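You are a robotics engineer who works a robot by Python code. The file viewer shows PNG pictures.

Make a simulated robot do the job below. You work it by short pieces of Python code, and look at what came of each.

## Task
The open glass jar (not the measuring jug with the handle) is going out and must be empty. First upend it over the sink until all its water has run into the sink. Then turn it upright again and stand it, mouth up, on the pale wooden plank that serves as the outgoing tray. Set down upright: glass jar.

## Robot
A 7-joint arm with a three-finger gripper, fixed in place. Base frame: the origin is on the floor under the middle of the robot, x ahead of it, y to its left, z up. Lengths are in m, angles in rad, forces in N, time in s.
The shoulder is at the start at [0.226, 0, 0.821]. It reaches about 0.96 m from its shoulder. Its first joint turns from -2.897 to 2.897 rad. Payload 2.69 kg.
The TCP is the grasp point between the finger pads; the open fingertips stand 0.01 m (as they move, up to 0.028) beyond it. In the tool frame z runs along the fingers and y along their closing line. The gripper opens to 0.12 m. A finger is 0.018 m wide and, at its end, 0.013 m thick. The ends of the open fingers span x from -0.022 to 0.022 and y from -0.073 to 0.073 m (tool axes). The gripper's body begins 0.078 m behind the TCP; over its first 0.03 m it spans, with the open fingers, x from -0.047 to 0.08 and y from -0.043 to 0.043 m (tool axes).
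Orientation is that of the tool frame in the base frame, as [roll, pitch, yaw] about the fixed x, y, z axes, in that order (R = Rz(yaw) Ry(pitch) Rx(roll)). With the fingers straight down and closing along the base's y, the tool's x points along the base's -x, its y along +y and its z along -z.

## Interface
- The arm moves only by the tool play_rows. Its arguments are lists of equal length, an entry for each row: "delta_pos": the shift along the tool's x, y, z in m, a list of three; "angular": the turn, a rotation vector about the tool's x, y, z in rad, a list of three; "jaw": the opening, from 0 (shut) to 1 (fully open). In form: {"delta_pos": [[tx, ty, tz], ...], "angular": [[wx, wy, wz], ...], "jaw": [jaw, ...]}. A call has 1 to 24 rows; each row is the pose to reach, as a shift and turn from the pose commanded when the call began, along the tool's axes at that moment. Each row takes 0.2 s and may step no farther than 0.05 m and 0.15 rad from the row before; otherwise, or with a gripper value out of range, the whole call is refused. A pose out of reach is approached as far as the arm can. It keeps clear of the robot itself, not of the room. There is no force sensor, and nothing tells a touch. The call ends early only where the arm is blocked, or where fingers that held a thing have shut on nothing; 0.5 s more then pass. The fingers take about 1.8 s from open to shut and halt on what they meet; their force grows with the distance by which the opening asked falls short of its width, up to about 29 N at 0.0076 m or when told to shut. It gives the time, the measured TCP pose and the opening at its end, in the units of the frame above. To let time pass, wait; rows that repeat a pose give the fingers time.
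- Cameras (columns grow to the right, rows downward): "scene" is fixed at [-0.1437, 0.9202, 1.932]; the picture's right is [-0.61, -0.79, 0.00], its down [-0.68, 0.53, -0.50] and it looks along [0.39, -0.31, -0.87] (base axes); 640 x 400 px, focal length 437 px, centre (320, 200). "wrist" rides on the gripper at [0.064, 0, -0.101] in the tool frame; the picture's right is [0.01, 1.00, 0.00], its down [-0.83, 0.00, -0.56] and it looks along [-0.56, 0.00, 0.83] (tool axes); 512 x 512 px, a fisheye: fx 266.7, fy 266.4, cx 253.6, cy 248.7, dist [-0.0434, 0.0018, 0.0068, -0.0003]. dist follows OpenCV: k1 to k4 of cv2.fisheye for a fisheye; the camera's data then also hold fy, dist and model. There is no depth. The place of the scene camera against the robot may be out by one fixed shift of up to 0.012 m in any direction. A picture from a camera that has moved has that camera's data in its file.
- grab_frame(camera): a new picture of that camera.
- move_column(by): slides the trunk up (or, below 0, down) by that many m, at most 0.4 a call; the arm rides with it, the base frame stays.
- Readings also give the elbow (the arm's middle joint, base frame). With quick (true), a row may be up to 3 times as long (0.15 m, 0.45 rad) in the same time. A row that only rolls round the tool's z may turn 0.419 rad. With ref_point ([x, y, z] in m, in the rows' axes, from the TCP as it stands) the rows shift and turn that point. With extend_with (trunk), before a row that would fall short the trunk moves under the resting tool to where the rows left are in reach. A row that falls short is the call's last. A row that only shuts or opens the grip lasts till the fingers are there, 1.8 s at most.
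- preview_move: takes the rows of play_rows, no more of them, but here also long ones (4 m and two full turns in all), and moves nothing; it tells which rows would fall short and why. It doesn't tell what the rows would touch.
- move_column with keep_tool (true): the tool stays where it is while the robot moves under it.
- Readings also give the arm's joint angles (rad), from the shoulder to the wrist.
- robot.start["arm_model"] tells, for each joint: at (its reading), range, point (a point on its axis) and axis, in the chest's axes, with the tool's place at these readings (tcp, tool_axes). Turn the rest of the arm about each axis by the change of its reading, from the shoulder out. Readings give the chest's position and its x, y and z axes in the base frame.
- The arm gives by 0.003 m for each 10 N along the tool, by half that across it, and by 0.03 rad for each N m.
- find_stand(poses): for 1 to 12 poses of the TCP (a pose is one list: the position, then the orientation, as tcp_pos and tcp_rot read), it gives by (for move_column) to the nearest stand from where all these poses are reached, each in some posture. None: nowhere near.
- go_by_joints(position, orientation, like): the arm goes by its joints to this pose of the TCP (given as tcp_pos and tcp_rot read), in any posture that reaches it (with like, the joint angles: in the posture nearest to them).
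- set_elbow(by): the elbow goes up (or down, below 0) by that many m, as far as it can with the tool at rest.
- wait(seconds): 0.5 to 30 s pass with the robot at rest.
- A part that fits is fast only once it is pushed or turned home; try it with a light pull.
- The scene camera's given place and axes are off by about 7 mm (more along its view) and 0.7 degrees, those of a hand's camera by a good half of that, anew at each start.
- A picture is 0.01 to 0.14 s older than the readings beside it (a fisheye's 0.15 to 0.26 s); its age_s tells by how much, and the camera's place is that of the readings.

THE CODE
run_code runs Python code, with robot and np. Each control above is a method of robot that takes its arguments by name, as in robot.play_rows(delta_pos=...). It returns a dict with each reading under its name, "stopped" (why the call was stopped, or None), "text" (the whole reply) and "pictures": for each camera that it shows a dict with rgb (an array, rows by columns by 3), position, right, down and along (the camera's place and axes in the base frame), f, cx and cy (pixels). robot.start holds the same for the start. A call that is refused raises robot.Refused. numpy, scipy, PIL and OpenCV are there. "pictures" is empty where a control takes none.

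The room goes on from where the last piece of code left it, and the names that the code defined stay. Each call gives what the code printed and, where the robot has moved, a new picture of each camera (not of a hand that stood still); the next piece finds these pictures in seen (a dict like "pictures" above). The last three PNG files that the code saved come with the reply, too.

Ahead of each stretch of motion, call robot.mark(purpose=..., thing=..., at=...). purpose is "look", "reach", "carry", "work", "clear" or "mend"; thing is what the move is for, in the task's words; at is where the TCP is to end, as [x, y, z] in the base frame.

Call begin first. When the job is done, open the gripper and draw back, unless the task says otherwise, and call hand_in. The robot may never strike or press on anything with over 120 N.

Request:
begin()

```text
The code runs in /workdir/runs/start0.
time: 0.0
tcp_pos: [0.7338, 0.1373, 0.9589]
tcp_rot: [3.141, -0.002, 3.141]
finger_gap: 0.1199
joint angles: [0.428, 2.152, -1.311, 1.136, -1.103, 2.011, -2.25]
elbow: [0.5115, -0.0923, 1.0294]
trunk travel left (down, up): [-0.398, 0.215]
chest position: [0.1268, 0.0005, 0.822]
chest axes: [[1.0, 0.0, 0.0], [0.0, 1.0, 0.0], [0.0, 0.0, 1.0]]
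at 0 s; pictures: scene, wrist
```

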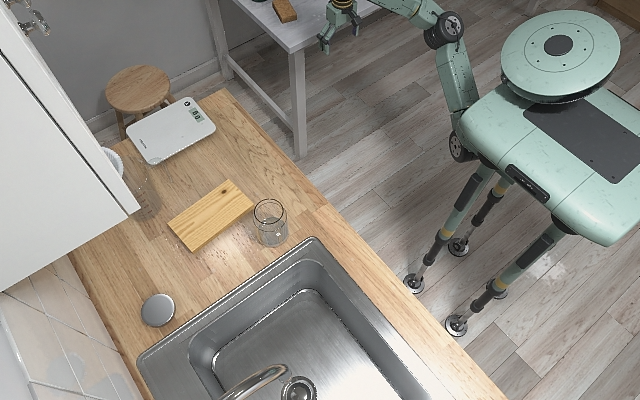

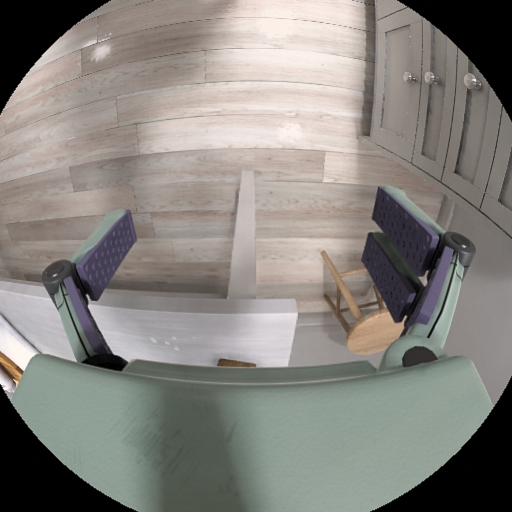

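```python
import pprint
from PIL import Image
s=robot.start
for k,v in s.items():
    if k!='pictures': print(k, v)
for c,p in s['pictures'].items():
    print(c,{k:v for k,v in p.items() if k!='rgb'})
im=Image.fromarray(s['pictures']['scene']['rgb'])
im.resize((1600,1000),Image.LANCZOS).save('a.png')
im.crop((80,130,340,340)).resize((1300,1050),Image.LANCZOS).save('b.png')
im.crop((230,180,310,260)).resize((960,960),Image.BICUBIC).save('c.png')
```

```text
stopped None
text time: 0.0
tcp_pos: [0.7338, 0.1373, 0.9589]
tcp_rot: [3.141, -0.002, 3.141]
finger_gap: 0.1199
joint angles: [0.428, 2.152, -1.311, 1.136, -1.103, 2.011, -2.25]
elbow: [0.5115, -0.0923, 1.0294]
trunk travel left (down, up): [-0.398, 0.215]
chest position: [0.1268, 0.0005, 0.822]
chest axes: [[1.0, 0.0, 0.0], [0.0, 1.0, 0.0], [0.0, 0.0, 1.0]]
time 0.0
tcp_pos [0.7338, 0.1373, 0.9589]
tcp_rot [3.141, -0.002, 3.141]
finger_gap 0.1199
joint angles [0.428, 2.152, -1.311, 1.136, -1.103, 2.011, -2.25]
elbow [0.5115, -0.0923, 1.0294]
trunk travel left (down, up) [-0.398, 0.215]
chest position [0.1268, 0.0005, 0.822]
chest axes [[1.0, 0.0, 0.0], [0.0, 1.0, 0.0], [0.0, 0.0, 1.0]]
arm_model {'at': [0.42795, 2.15251, -1.31144, 1.13656, -1.10218, 2.00992, -2.24886], 'range': [[-2.86234, 2.86234], [-1.15192, 2.16421], [-2.56563, 2.56563], [0.03491, 2.56563], [-2.86234, 2.86234], [-2.00713, 2.00713], [-3.00197, 3.00197]], 'point': [[0.1, 0.0, 0.1], [0.1, 0.0, 0.0], [0.1821, -0.0375, 0.0593], [0.3833, -0.0918, 0.2054], [0.4689, -0.0356, 0.2688], [0.6079, 0.137, 0.373], [0.6079, 0.137, 0.303]], 'axis': [[0.0, 0.0, -1.0], [-0.4151, -0.9098, 0.0], [0.7602, -0.3468, 0.5494], [-0.5896, -0.0129, 0.8076], [0.5675, 0.7049, 0.4255], [-0.7791, 0.627, 0.0005], [-0.0001, 0.0006, -1.0]], 'slides': [False, False, False, False, False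, False, False], 'tcp': [0.6078, 0.1371, 0.1376], 'tool_axes': [[-1.0, -0.0005, 0.0001], [-0.0005, 1.0, 0.0006], [-0.0001, 0.0006, -1.0]]}
scene {'position': array([-0.1437,  0.9202,  1.932 ]), 'right': array([-0.6136, -0.7896,  0.    ]), 'down': array([-0.6841,  0.5316, -0.4995]), 'along': array([ 0.3944, -0.3065, -0.8663]), 'f': 437.1, 'cx': 320.0, 'cy': 200.0, 'age_s': 0.026}
wrist {'position': array([0.6697, 0.1371, 1.0605]), 'right': array([-5.5e-03,  1.0e+00,  6.0e-04]), 'down': array([0.8327, 0.0042, 0.5537]), 'along': array([ 0.5537,  0.0035, -0.8327]), 'f': 266.7, 'cx': 253.6, 'cy': 248.7, 'fy': 266.4, 'dist': array([-0.0434,  0.0018,  0.0068, -0.0003]), 'model': 'fisheye', 'age_s': 0.207}
at 0 s; pictures: a.png, b.png, c.png
```

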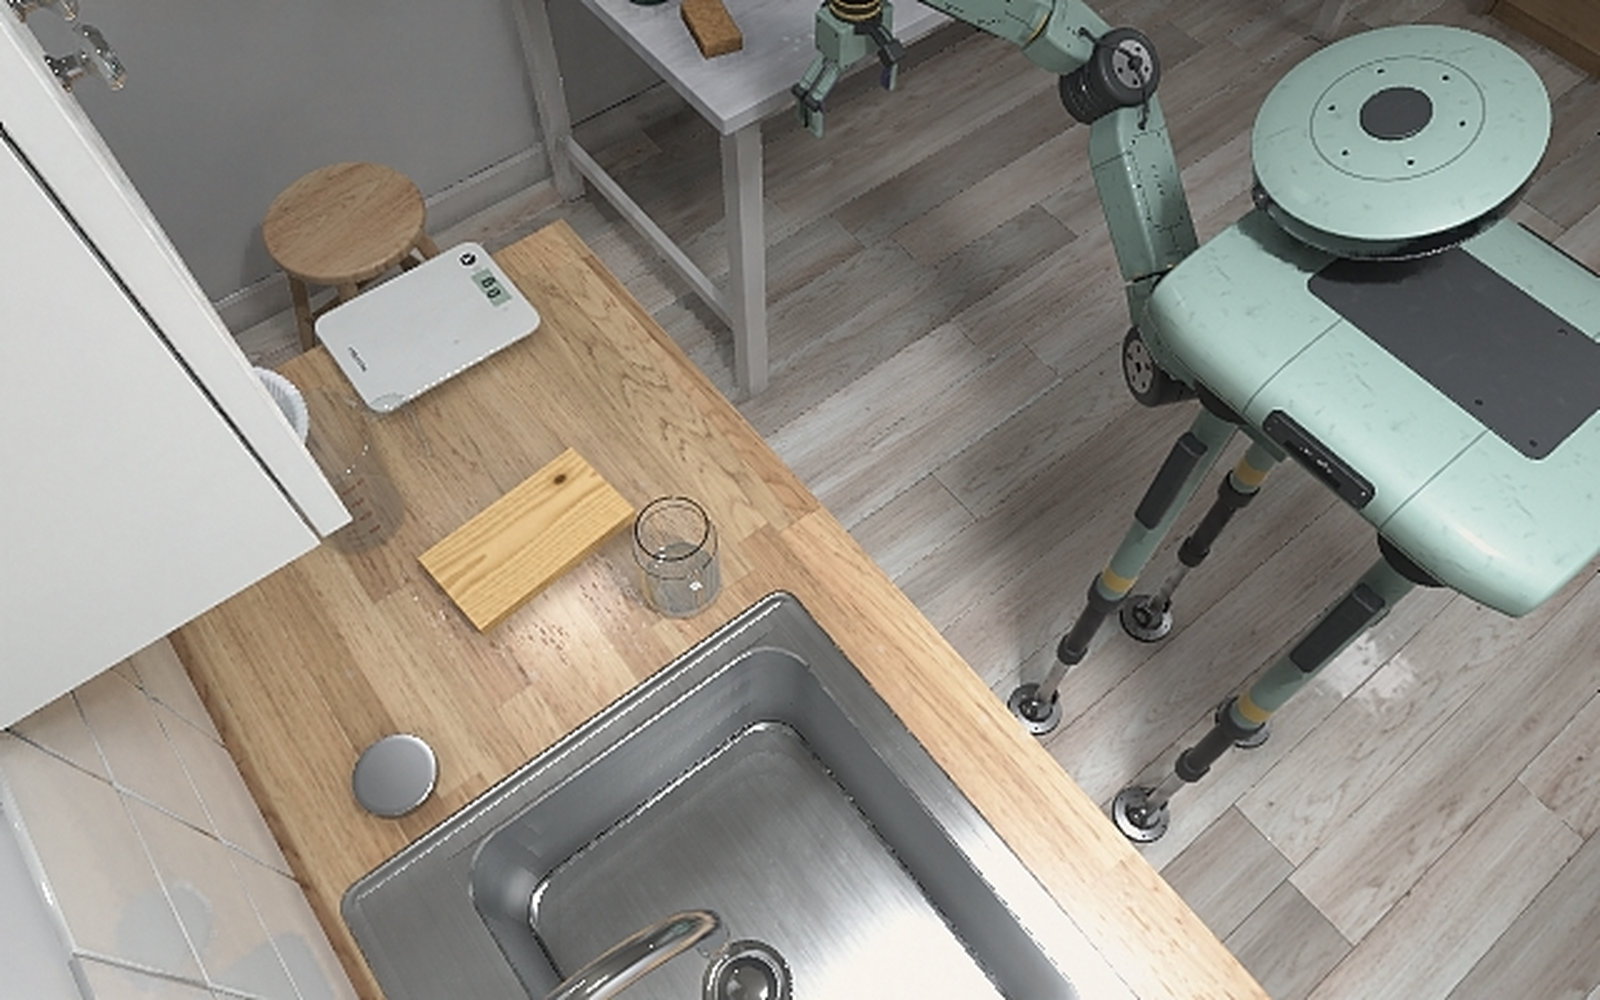

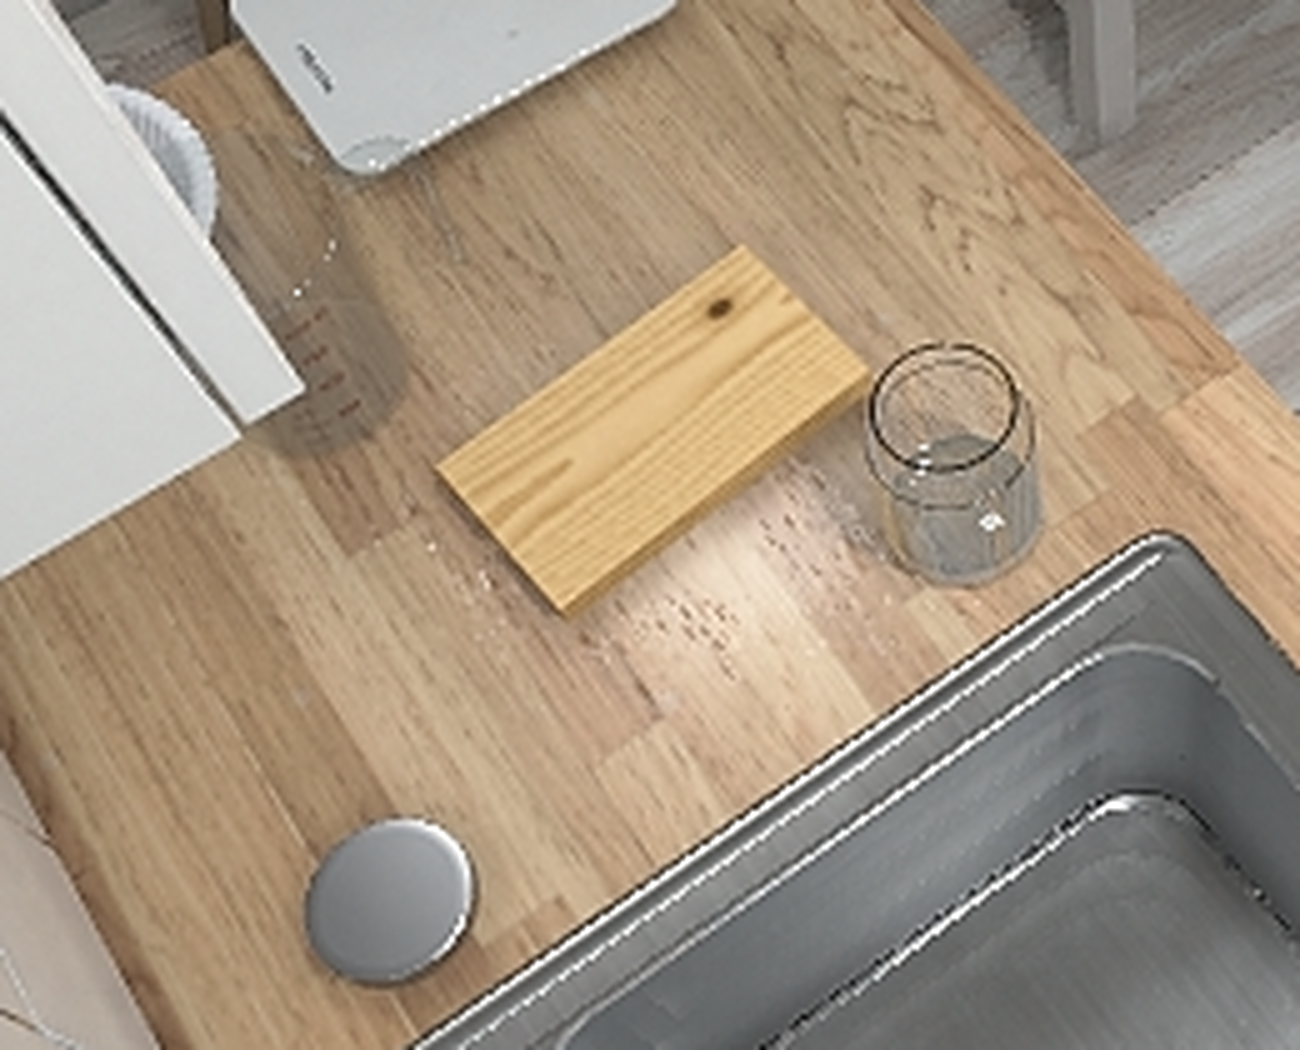

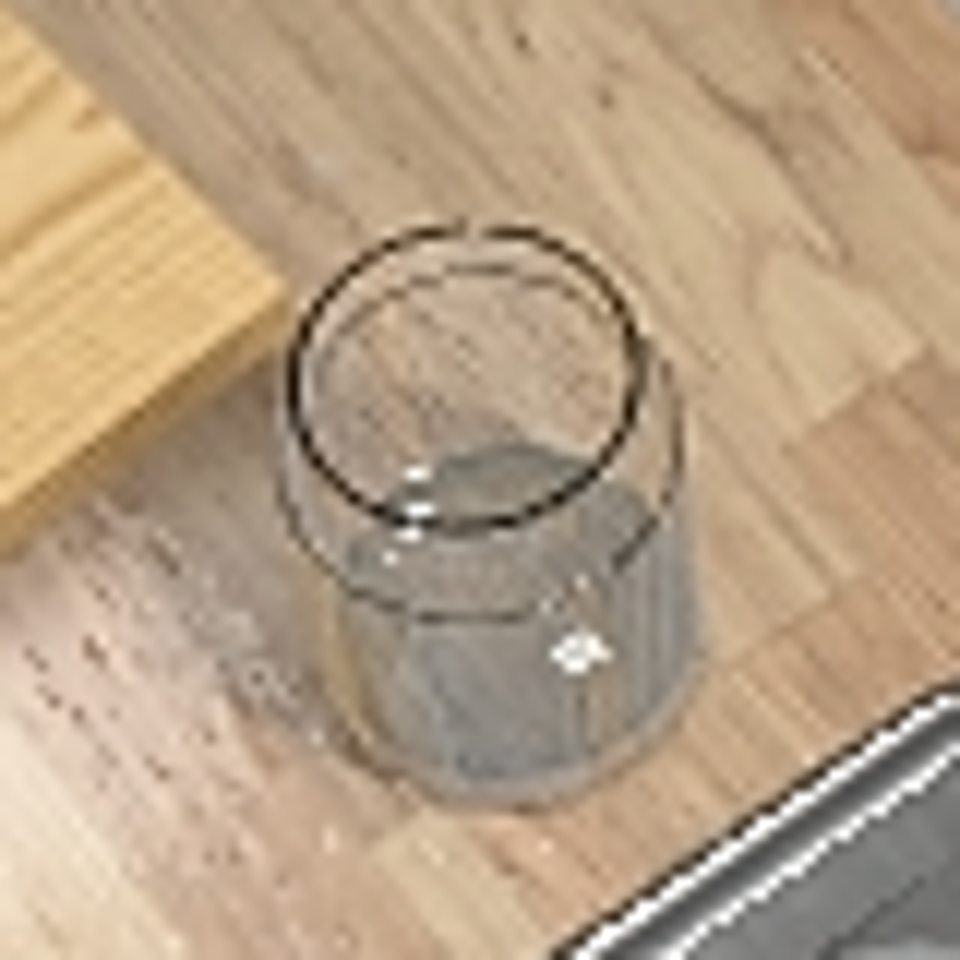

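```python
import cv2
from scipy.spatial.transform import Rotation as Rot
from scipy.optimize import least_squares
np.set_printoptions(precision=4,suppress=True,linewidth=150)
def ray(p,u,v):
    if p.get('model')=='fisheye':
        xd=(u-p['cx'])/p['f']; yd=(v-p['cy'])/p['fy']; td=np.hypot(xd,yd); k=p['dist']; t=td
        for _ in range(30):
            f=t*(1+k[0]*t**2+k[1]*t**4+k[2]*t**6+k[3]*t**8)-td
            df=1+3*k[0]*t**2+5*k[1]*t**4+7*k[2]*t**6+9*k[3]*t**8
            t-=f/df
        c=np.array([np.sin(t)*xd/max(td,1e-9),np.sin(t)*yd/max(td,1e-9),np.cos(t)])
    else:
        c=np.array([(u-p['cx'])/p['f'],(v-p['cy'])/p['f'],1.])
    d=c[0]*np.array(p['right'])+c[1]*np.array(p['down'])+c[2]*np.array(p['along'])
    return np.array(p['position']),d/np.linalg.norm(d)
def proj(p,X):
    X=np.atleast_2d(X)-np.array(p['position'])
    x=X@np.array(p['right']);y=X@np.array(p['down']);z=X@np.array(p['along'])
    if p.get('model')=='fisheye':
        r=np.hypot(x,y);t=np.arctan2(r,z);k=p['dist']
        td=t*(1+k[0]*t**2+k[1]*t**4+k[2]*t**6+k[3]*t**8)
        return np.c_[p['cx']+p['f']*td*x/r,p['cy']+p['fy']*td*y/r]
    return np.c_[p['cx']+p['f']*x/z,p['cy']+p['f']*y/z]
def onz(p,u,v,z):
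    o,d=ray(p,u,v); return o+d*(z-o[2])/d[2]
def tri(obs):
    A=np.zeros((3,3));b=np.zeros(3)
    rs=[ray(*o) for o in obs]
    for o,d in rs:
        M=np.eye(3)-np.outer(d,d);A+=M;b+=M@o
    X=np.linalg.solve(A,b)
    return X,[np.linalg.norm(np.cross(X-o,d)) for o,d in rs]
def crop(p,box,name,sc=None,grid=10):
    x0,y0,x1,y1=box
    sc=sc or int(1100/max(x1-x0,y1-y0))
    a=cv2.resize(np.ascontiguousarray(p['rgb'][y0:y1,x0:x1]),None,fx=sc,fy=sc,interpolation=cv2.INTER_CUBIC)
    if grid:
        for x in range((x0//grid+1)*grid,x1,grid):
            X=int((x-x0+.5)*sc); cv2.line(a,(X,0),(X,10),(255,0,0),1); cv2.putText(a,str(x),(X-12,24),0,.4,(255,0,0),1)
        for y in range((y0//grid+1)*grid,y1,grid):
            Y=int((y-y0+.5)*sc); cv2.line(a,(0,Y),(10,Y),(255,0,0),1); cv2.putText(a,str(y),(12,Y+4),0,.4,(255,0,0),1)
    Image.fromarray(a).save(name); return a,sc
S0=s['pictures']['scene'];W0=s['pictures']['wrist']
crop(W0,(300,0,512,400),'a.png',3,20)
crop(S0,(80,0,380,200),'b.png',5,20)
for z in (0.7,0.75,0.8,0.85,0.9,0.95):
    print(z,'corner',onz(S0,224,87,z),'edge',onz(S0,508,399,z),'jar',onz(S0,272.5,233,z),'wall',onz(S0,143,399,z))
print('floor kick', onz(W0,362,138,0),onz(W0,365,30,0))
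print('leg',onz(W0,248,170,0),onz(S0,300,160,0))
```

```text
0.7 corner [1.0362 0.4681 0.7   ] edge [-0.3475  0.465   0.7   ] jar [0.4143 0.6741 0.7   ] wall [0.2296 1.2077 0.7   ]
0.75 corner [0.9884 0.4865 0.75  ] edge [-0.3393  0.4835  0.75  ] jar [0.3916 0.6841 0.75  ] wall [0.2145 1.1961 0.75  ]
0.8 corner [0.9405 0.5048 0.8   ] edge [-0.331  0.502  0.8  ] jar [0.369  0.6941 0.8   ] wall [0.1993 1.1844 0.8   ]
0.85 corner [0.8926 0.5231 0.85  ] edge [-0.3227  0.5204  0.85  ] jar [0.3463 0.7041 0.85  ] wall [0.1842 1.1727 0.85  ]
0.9 corner [0.8447 0.5415 0.9   ] edge [-0.3145  0.5389  0.9   ] jar [0.3237 0.7141 0.9   ] wall [0.169  1.1611 0.9   ]
0.95 corner [0.7968 0.5598 0.95  ] edge [-0.3062  0.5574  0.95  ] jar [0.3011 0.7241 0.95  ] wall [0.1539 1.1494 0.95  ]
floor kick [0.8172 0.5909 0.    ] [0.3269 0.5789 0.    ]
leg [0.9865 0.1165 0.    ] [0.9984 0.1691 0.    ]
at 0 s; pictures: a.png, b.png
```

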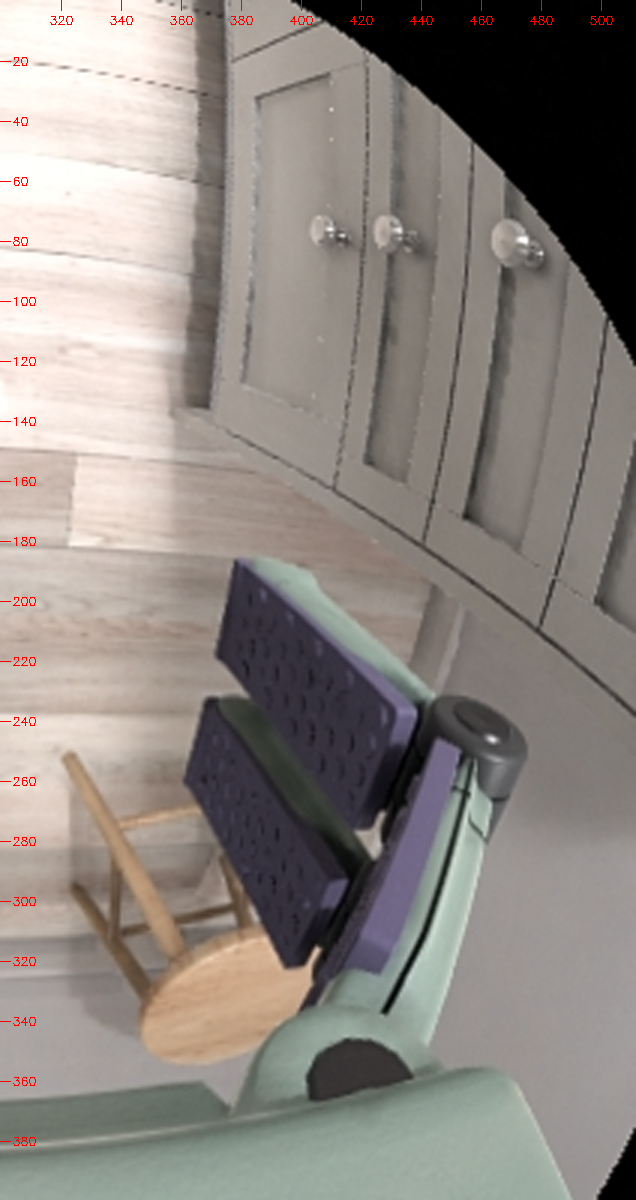

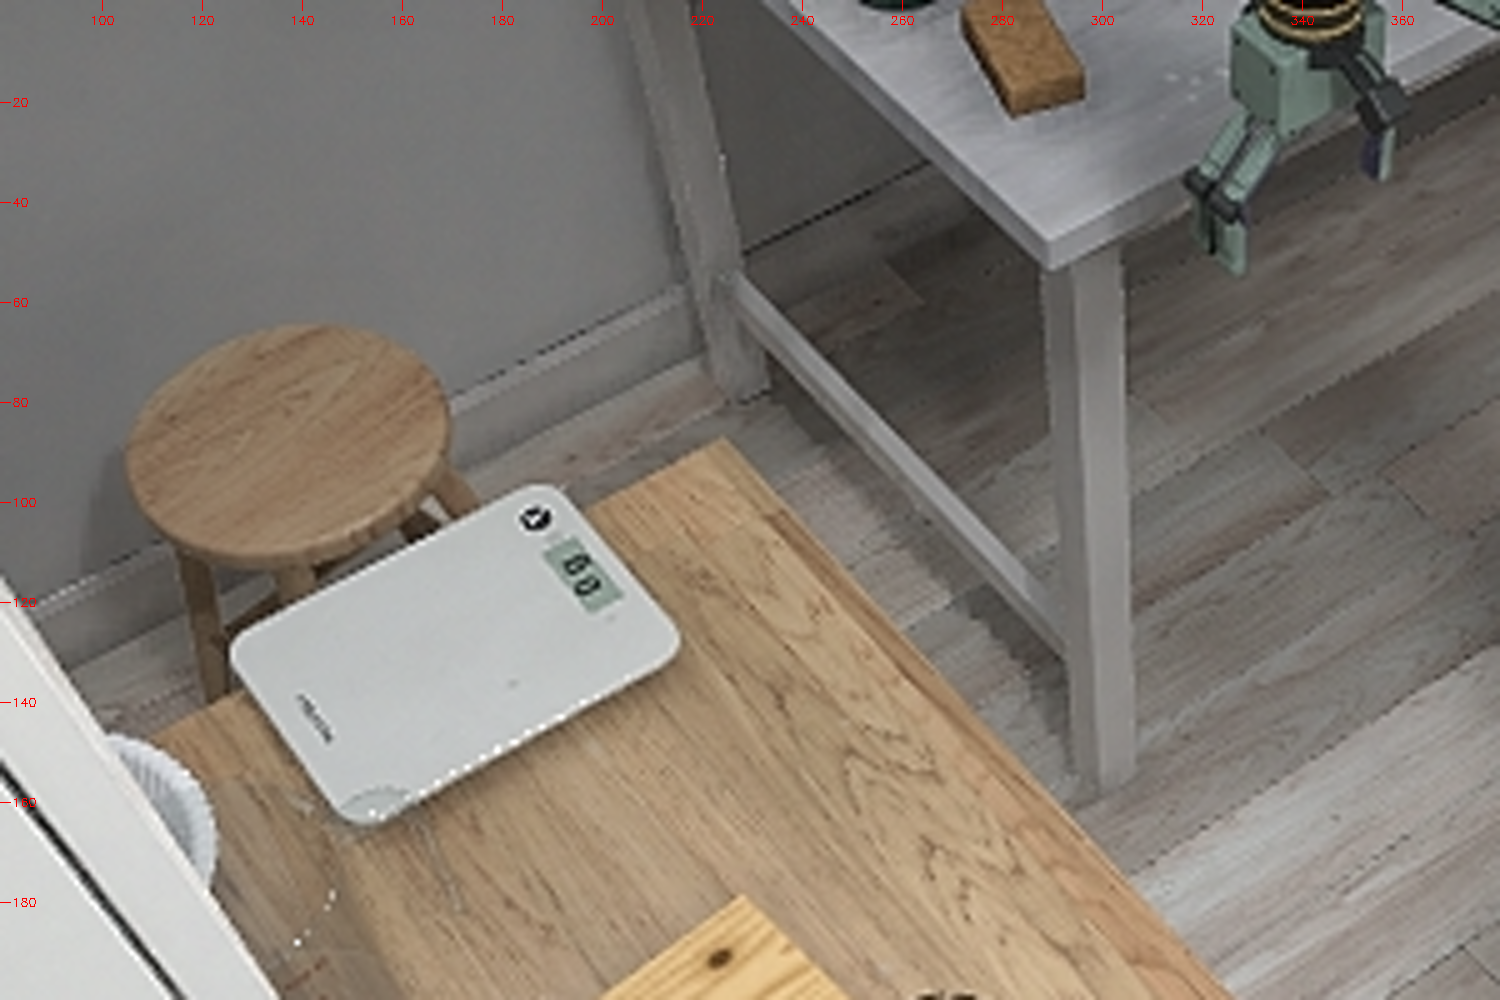

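```python
def c2p(x,y,x0=230,y0=180,sc=12): return (x0+x/sc-.5,y0+y/sc-.5)
rim=[c2p(*q) for q in [(470,228),(560,248),(620,310),(638,370),(610,450),(545,508),(465,527),(380,512),(315,460),(293,385),(315,315),(380,255)]]
sho=[c2p(*q) for q in [(682,430),(665,505),(620,560),(480,618),(420,617),(350,592),(300,535),(280,470)]]
bas=[c2p(*q) for q in [(708,660),(680,730),(620,785),(520,810),(430,795),(365,755)]]
for zc in (0.88,0.90,0.92):
    def res(v):
        x,y,h,r1,h2,r2=v
        return [np.hypot(*(onz(S0,*q,zc+h)[:2]-[x,y]))-r1 for q in rim]+[np.hypot(*(onz(S0,*q,zc+h2)[:2]-[x,y]))-r2 for q in sho]+[np.hypot(*(onz(S0,*q,zc)[:2]-[x,y]))-r2 for q in bas]
    r=least_squares(res,[.31,.72,.12,.035,.1,.042]);print(zc,r.x,np.abs(r.fun).max())
zc=.91
b2p=lambda x,y:c2p(x,y,80,130,5)
for q in [(742,245),(872,372),(565,612),(438,467)]: print('plank',onz(S0,*b2p(*q),zc+.018))
a2p=lambda x,y:c2p(x,y,0,0,2.5)
for n,q,z in [('rim',(785,590),zc),('rim',(340,905),zc),('basin',(780,645),zc),('basin',(470,870),zc),('basin',(1080,990),zc),('basin',(850,700),zc),('basin',(620,735),zc),('bottom',(770,720),.74),('bottom',(530,905),.74),('drain',(748,980),.74),('spout',(710,920),1.1),('spout',(710,920),1.2),('spout',(560,995),1.25),('lid',(395,775),zc+.01),('jug',(355,510),zc),('upper',(350,520),1.4)]:
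    print(n,onz(S0,*a2p(*q),z))
AM=s['arm_model'];q0=np.array(AM['at']);rng=np.array(AM['range']);PT=np.array(AM['point']);AX=np.array(AM['axis']);AX/=np.linalg.norm(AX,axis=1)[:,None]
chest=np.array(s['chest position'])
def fk(q,ch=None,full=False):
    ch=chest if ch is None else ch
    R=np.eye(3);t=np.zeros(3);pts=[]
    for i in range(7):
        pts.append(R@PT[i]+t+ch)
        Ri=Rot.from_rotvec(AX[i]*(q[i]-q0[i])).as_matrix()
        t=R@(PT[i]-Ri@PT[i])+t;R=R@Ri
    p=R@np.array(AM['tcp'])+t+ch;Rt=R@np.array(AM['tool_axes']).T
    return (p,Rt,np.array(pts)) if full else (p,Rt)
print(fk(np.zeros(7),full=True))
```

```text
0.88 [0.3324 0.7088 0.1224 0.0344 0.0959 0.0419] 0.0012857405559055235
0.9 [0.3234 0.7128 0.1201 0.0338 0.0941 0.0411] 0.0012612972387603047
0.92 [0.3143 0.7168 0.1178 0.0331 0.0922 0.0403] 0.0012368531113536793
plank [0.5211 0.7219 0.928 ]
plank [0.411  0.7099 0.928 ]
plank [0.3901 0.906  0.928 ]
plank [0.5011 0.9175 0.928 ]
rim [0.2484 0.6367 0.91  ]
rim [0.2459 1.1373 0.91  ]
basin [0.2032 0.6776 0.91  ]
basin [0.2015 1.031  0.91  ]
basin [-0.2076  0.6668  0.91  ]
basin [0.1153 0.6586 0.91  ]
basin [0.2237 0.8553 0.91  ]
bottom [0.1955 0.7012 0.74  ]
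bottom [0.1897 1.0177 0.74  ]
drain [-0.0068  0.8816  0.74  ]
spout [0.0006 0.8912 1.1   ]
spout [-0.0167  0.8947  1.2   ]
spout [-0.0058  0.9877  1.25  ]
lid [0.3168 1.0429 0.92  ]
jug [0.6073 0.9439 0.91  ]
upper [0.2431 0.9376 1.4   ]
(array([ 0.2267,  0.0005, -0.1335]), array([[-1.    ,  0.    , -0.0001],
       [ 0.    ,  1.    ,  0.0001],
       [ 0.0001,  0.0001, -1.    ]]), array([[0.2268, 0.0005, 0.922 ],
       [0.2268, 0.0005, 0.822 ],
       [0.2268, 0.0005, 0.714 ],
       [0.262 , 0.0004, 0.462 ],
       [0.2268, 0.0004, 0.3468],
       [0.2268, 0.0004, 0.1019],
       [0.2268, 0.0005, 0.0319]]))
at 0 s; pictures: none, as the robot has not moved
```

```python
from scipy.spatial.transform import Slerp
def toolR(yaw,tilt,roll=0):
    # yaw: heading of fingers from +x; tilt: downwards; roll about tool z; roll 0 = camera on top
    z=np.array([np.cos(yaw)*np.cos(tilt),np.sin(yaw)*np.cos(tilt),-np.sin(tilt)])
    y=np.array([np.sin(yaw),-np.cos(yaw),0]);x=np.cross(y,z)
    return np.c_[x,y,z]@Rot.from_rotvec([0,0,roll]).as_matrix()
def eul(R): return Rot.from_matrix(R).as_euler('xyz')
def Rof(e): return Rot.from_euler('xyz',e).as_matrix()
def ik(p,R,qi,ch=None,w=0.01):
    def f(q):
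        a,B=fk(q,ch)
        return np.r_[a-p,0.3*Rot.from_matrix(B@R.T).as_rotvec(),w*(q-qi)]
    r=least_squares(f,np.clip(qi,rng[:,0]+1e-4,rng[:,1]-1e-4),bounds=(rng[:,0],rng[:,1]))
    return r.x,np.linalg.norm(r.fun[:6])
def interp(p0,R0,p1,R1,n):
    sl=Slerp([0,1],Rot.from_matrix([R0,R1]))
    return [(p0+(p1-p0)*t,sl(t).as_matrix()) for t in np.arange(1,n+1)/n]
def rows(path,p0,R0,jaw):
    dp=[];an=[];prev=np.zeros(3)
    for p,R in path:
        dp.append((R0.T@(p-p0)).tolist())
        v=Rot.from_matrix(R0.T@R).as_rotvec();n=np.linalg.norm(v)
        if n>1e-6:
            alt=v-2*np.pi*v/n
            if np.linalg.norm(alt-prev)<np.linalg.norm(v-prev): v=alt
        an.append(v.tolist());prev=v
    return dict(delta_pos=dp,angular=an,jaw=list(jaw) if hasattr(jaw,'__len__') else [jaw]*len(path))
P0=np.array(s['tcp_pos']);R0=Rof(s['tcp_rot'])
d=np.radians
pre=np.array([.32,.56,1.03]);gr=np.array([.32,.715,.975]);po=np.array([.09,.76,1.07]);pl=np.array([.456,.80,.995])
for dz in (0,0.15):
    ch=chest+[0,0,dz]
    Rg=toolR(d(90),d(15))
    seq=[('pre',pre,Rg),('gr',gr,Rg),('po',po,Rg),('roll90',po,Rot.from_rotvec([0,-d(90),0]).as_matrix()@Rg),('roll180',po,toolR(d(90),0,-d(179))),('roll90',po,Rot.from_rotvec([0,-d(90),0]).as_matrix()@Rg),('po',po,Rg),('pl',pl,toolR(d(80),d(15)))]
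    q=q0.copy();p=P0+[0,0,dz];R=R0
    for n,p1,R1 in seq:
        em=0
        for a,B in interp(p,R,p1,R1,15):
            q,e=ik(a,B,q,ch);em=max(e,em)
        p,R=p1,R1
        print(dz,n,q.round(2),round(em,4),'elbow',fk(q,ch,True)[2][3].round(3))
print(robot.preview_move(**rows(interp(P0,R0,pre,Rg,16)+[(gr,Rg),(po,Rg),seq[3][1:],seq[4][1:]],P0,R0,1))['text'])
```

```text
0 pre [-0.01  2.16 -1.1   2.04 -1.9   0.73  1.12] 0.0008 elbow [0.516 0.033 1.037]
0 gr [-0.46  2.08 -1.47  1.65 -2.11  0.66  1.12] 0.0 elbow [0.492 0.171 1.   ]
0 po [-1.11  2.16 -1.5   1.22 -2.08  0.98  1.07] 0.0001 elbow [0.329 0.282 1.025]
0 roll90 [-1.22  2.16 -1.67  1.28 -2.51  1.19 -0.09] 0.0001 elbow [0.297 0.295 1.02 ]
0 roll180 [-1.04  2.16 -1.59  1.4  -2.49  0.89 -1.65] 0.0001 elbow [0.348 0.276 1.023]
0 roll90 [-1.26  1.84 -1.24  1.28 -2.86  1.33 -0.4 ] 0.0001 elbow [0.3   0.338 0.929]
0 po [-1.4   1.63 -0.68  1.22 -2.8   1.38  0.57] 0.0 elbow [0.267 0.357 0.869]
0 pl [-0.96  1.46 -0.53  1.11 -2.64  1.09  0.21] 0.0001 elbow [0.418 0.307 0.813]
0.15 pre [-0.11  1.8  -1.31  2.28 -2.42  0.9   1.3 ] 0.002 elbow [0.569 0.072 1.064]
0.15 gr [-0.47  1.7  -1.51  1.81 -2.59  0.76  1.24] 0.0 elbow [0.529 0.193 1.021]
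0.15 po [-1.03  1.87 -1.47  1.51 -2.48  1.06  1.29] 0.0 elbow [0.373 0.313 1.081]
0.15 roll90 [-1.25  2.16 -2.01  1.5  -2.6   1.21  0.34] 0.0 elbow [0.293 0.302 1.161]
0.15 roll180 [-1.07  2.16 -1.93  1.61 -2.77  0.94 -1.15] 0.0001 elbow [0.344 0.284 1.163]
0.15 roll90 [-1.17  1.85 -1.62  1.5  -2.86  1.34  0.03] 0.0001 elbow [0.331 0.333 1.071]
0.15 po [-1.15  1.49 -1.05  1.51 -2.76  1.27  0.91] 0.0 elbow [0.345 0.342 0.959]
0.15 pl [-0.7   1.34 -1.01  1.32 -2.58  0.85  0.56] 0.0001 elbow [0.479 0.252 0.909]
every row is in reach
at 0 s; pictures: scene, wrist
```

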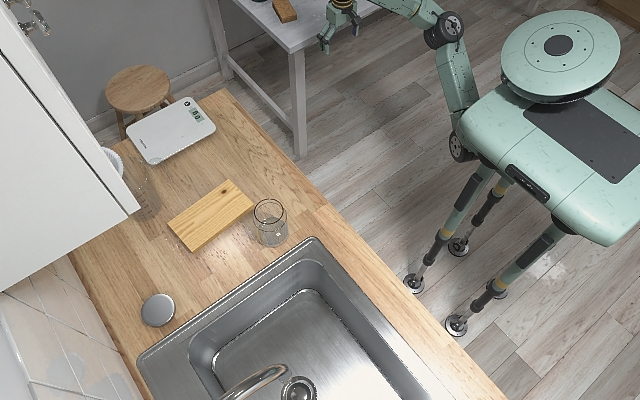

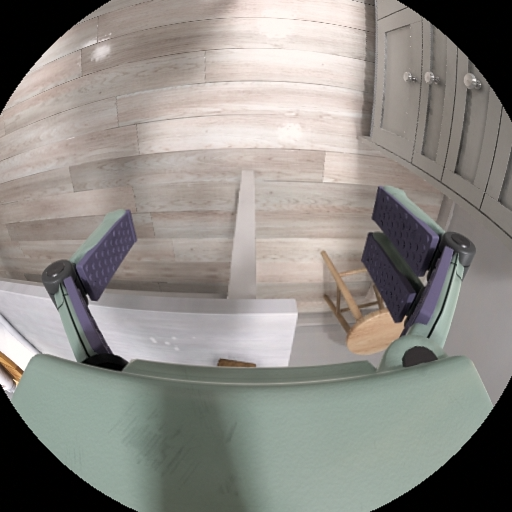

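```python
def ease(n,a=0.25):
    t=np.linspace(0,1,2001);v=np.clip(np.minimum(t,1-t)/a,0,1);v=v*v*(3-2*v);c=np.cumsum(v);c/=c[-1]
    return np.interp(np.arange(1,n+1)/n,t,c)
def bez(P,t):
    P=[np.array(x,float) for x in P]
    while len(P)>1: P=[a+(b-a)*t for a,b in zip(P[:-1],P[1:])]
    return P[0]
def curve(P,Ra,Rb,n,a=0.25):
    sl=Slerp([0,1],Rot.from_matrix([Ra,Rb]))
    return [(bez(P,t),sl(min(t,1)).as_matrix()) for t in ease(n,a)]
def steps(path,p,R):
    m=[0,0]
    for a,B in path:
        m=[max(m[0],np.linalg.norm(a-p)),max(m[1],Rot.from_matrix(R.T@B).magnitude())];p,R=a,B
    return m
CP,CR=P0.copy(),R0.copy()
def play(path,jaw):
    global CP,CR,last
    last=robot.play_rows(**rows(path,CP,CR,jaw))
    print(last['text'])
    if last['stopped'] is None: CP,CR=path[-1][0].copy(),path[-1][1].copy()
    else: CP,CR=np.array(last['tcp_pos']),Rof(last['tcp_rot'])
    print('err',np.array(last['tcp_pos'])-path[-1][0],Rot.from_matrix(Rof(last['tcp_rot'])@path[-1][1].T).as_rotvec())
    return last
Rg=toolR(d(90),d(15))
pre=np.array([.32,.585,1.02])
path=curve([CP,CP+[-.14,.13,.05],[.34,.44,1.05],pre],CR,Rg,19,0.22)
print(steps(path,CP,CR))
pv=robot.preview_move(**rows(path,CP,CR,1))['text'];print(pv)
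if 'every row is in reach' in pv:
    robot.mark(purpose='reach',thing='glass jar',at=pre.tolist())
    play(path,1)
```

```text
[np.float64(0.04767592026130716), 0.1314906143355627]
every row is in reach
time: 4.3
tcp_pos: [0.3196, 0.5863, 1.0189]
tcp_rot: [3.138, -1.312, 1.575]
finger_gap: 0.1199
joint angles: [-0.216, 1.909, -1.054, 1.995, -2.042, 0.969, 0.998]
elbow: [0.5434, 0.1013, 0.9551]
joints allow a turn about the tool's z of: [2.967, -4.014]
trunk travel left (down, up): [-0.398, 0.215]
chest position: [0.1265, -0.0002, 0.8216]
chest axes: [[1.0, 0.0, 0.0], [0.0, 1.0, 0.0], [0.0, 0.0, 1.0]]
err [-0.0004  0.0013 -0.0011] [ 0.003  -0.0009  0.0007]
at 4 s; pictures: scene, wrist
```

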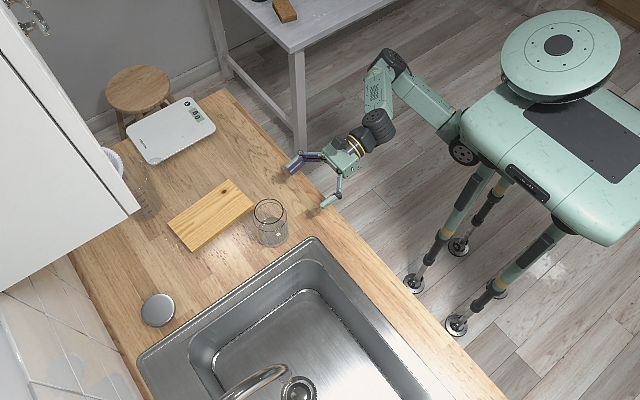

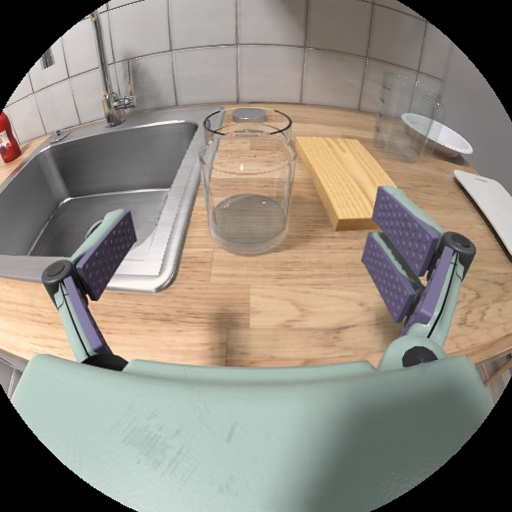

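```python
W1=seen['wrist'];S1=seen['scene']
print({k:v for k,v in W1.items() if k!='rgb'})
crop(W1,(180,95,320,270),'a.png',6,10)
crop(W1,(280,120,420,245),'b.png',8,10)
crop(S1,(155,165,295,265),'c.png',9,10)
```

```text
{'position': array([0.3192, 0.5032, 1.1076]), 'right': array([1.    , 0.0036, 0.0048]), 'down': array([ 0.0059, -0.7504, -0.6609]), 'along': array([ 0.0013,  0.661 , -0.7505]), 'f': 266.7, 'cx': 253.6, 'cy': 248.7, 'fy': 266.4, 'dist': array([-0.0434,  0.0018,  0.0068, -0.0003]), 'model': 'fisheye', 'age_s': 0.201}
at 4 s; pictures: a.png, b.png, c.png
```

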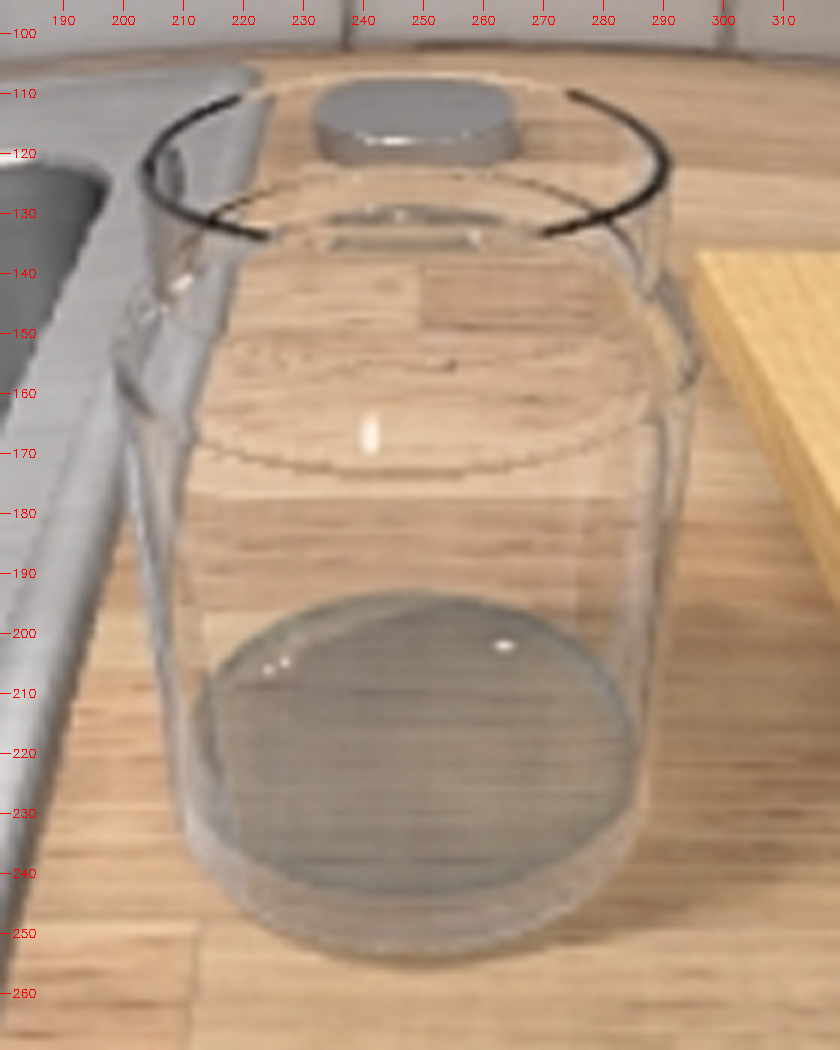

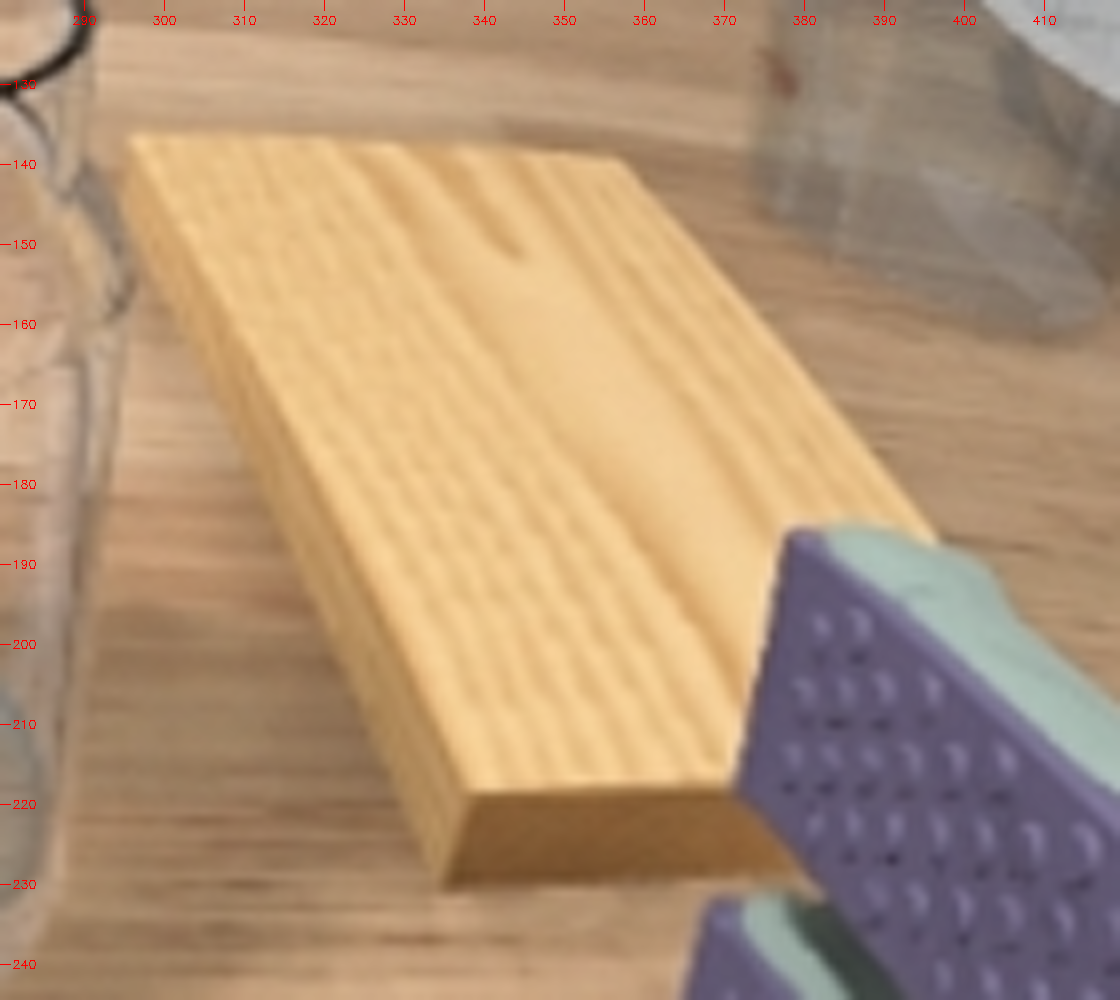

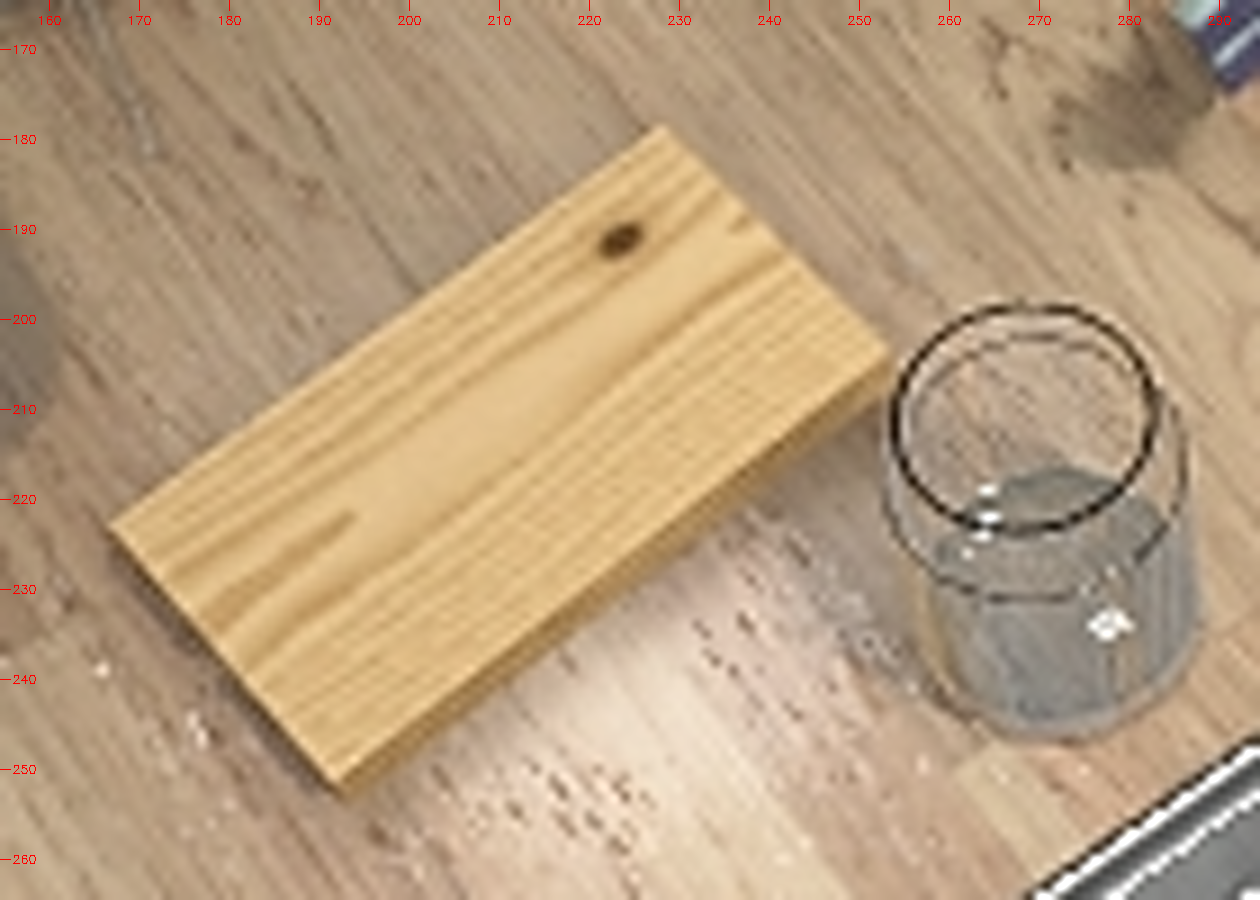

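```python
wa=lambda x,y:c2p(x,y,180,95,6); wb=lambda x,y:c2p(x,y,280,120,8); sc_=lambda x,y:c2p(x,y,155,165,9)
pairs=[(wb(131,134),sc_(336,783)),(wb(621,158),sc_(109,526)),(wb(470,792),sc_(890,349)),(wb(522,260),sc_(357,514))]
for a,b in pairs: print(tri([(W1,*a),(S1,*b)]))
rimW=[wa(*q) for q in [(240,98),(190,122),(155,152),(148,178),(170,205),(215,226),(265,236),(545,233),(600,218),(648,193),(665,165),(650,135),(610,110),(572,95)]]
basW=[wa(*q) for q in [(192,850),(240,912),(320,955),(420,968),(520,948),(590,902),(635,842)]]
shoW=[wa(*q) for q in [(118,375),(150,418),(240,455),(400,475),(540,460),(690,385)]]
def res(v):
    x,y,zc,h,r1,h2,r2=v
    f=lambda P,L,z,r:[np.hypot(*(onz(P,*q,z)[:2]-[x,y]))-r for q in L]
    return f(S1,rim,zc+h,r1)+f(S1,sho,zc+h2,r2)+f(S1,bas,zc,r2)+f(W1,rimW,zc+h,r1)+f(W1,basW,zc,r2)+f(W1,shoW,zc+h2,r2)
r=least_squares(res,[.31,.72,.91,.12,.035,.1,.042]);print(r.x,np.abs(r.fun).max())
for zc in (.90,.91,.92):
    def res(v):
        x,y,h,r1,h2,r2=v
        f=lambda P,L,z,r:[np.hypot(*(onz(P,*q,z)[:2]-[x,y]))-r for q in L]
        return f(W1,rimW,zc+h,r1)+f(W1,basW,zc,r2)+f(W1,shoW,zc+h2,r2)
    r=least_squares(res,[.31,.72,.12,.035,.1,.042]);print(zc,r.x,np.abs(r.fun).max())
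    B=onz(W1,*wb(443,887),zc);o,dd=ray(W1,*wb(470,792));T=o+dd*(B[1]-o[1])/dd[1];print('plank corner',B,T)
a,sc=crop(S1,(275,120,385,220),'a.png',10,10)
p=np.array(last['tcp_pos']);R=Rof(last['tcp_rot'])
pts=[[x,y,.01] for x in(-.022,.022) for y in (.06,.073)]+[[x,y,.01] for x in(-.009,.009) for y in (-.06,-.073)]
for u,v in proj(S1,p+np.array(pts)@R.T): cv2.circle(a,(int((u-275+.5)*sc),int((v-120+.5)*sc)),3,(255,0,0),-1)
Image.fromarray(a).save('a.png')
a,sc=crop(W1,(0,0,512,380),'b.png',3,20)
for u,v in proj(W1,p+np.array(pts)@R.T): cv2.circle(a,(int((u+.5)*sc),int((v+.5)*sc)),3,(255,0,0),-1)
Image.fromarray(a).save('b.png')
```

```text
(array([0.3893, 0.9067, 0.9291]), [np.float64(0.0019205197755952797), np.float64(0.0019205197755953012)])
(array([0.5007, 0.9186, 0.9285]), [np.float64(0.00068460513891856), np.float64(0.0006846051389184869)])
(array([0.4125, 0.7094, 0.9247]), [np.float64(0.0023879099330666098), np.float64(0.0023879099330666657)])
(array([0.46  , 0.8607, 0.9288]), [np.float64(0.001032362290086511), np.float64(0.001032362290086661)])
[0.316  0.7136 0.9049 0.1244 0.0343 0.0944 0.0398] 0.004863720267477632
0.9 [0.3133 0.7202 0.1266 0.0362 0.0972 0.0434] 0.0007543666637281829
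plank corner [0.4131 0.7149 0.9   ] [0.4129 0.7149 0.9186]
0.91 [0.3136 0.7097 0.1205 0.0344 0.0925 0.0413] 0.000718027925686697
plank corner [0.4086 0.7047 0.91  ] [0.4084 0.7047 0.9277]
0.92 [0.3139 0.6993 0.1144 0.0327 0.0878 0.0393] 0.0006816908168803676
plank corner [0.404  0.6945 0.92  ] [0.4039 0.6945 0.9368]
at 4 s; pictures: a.png, b.png
```

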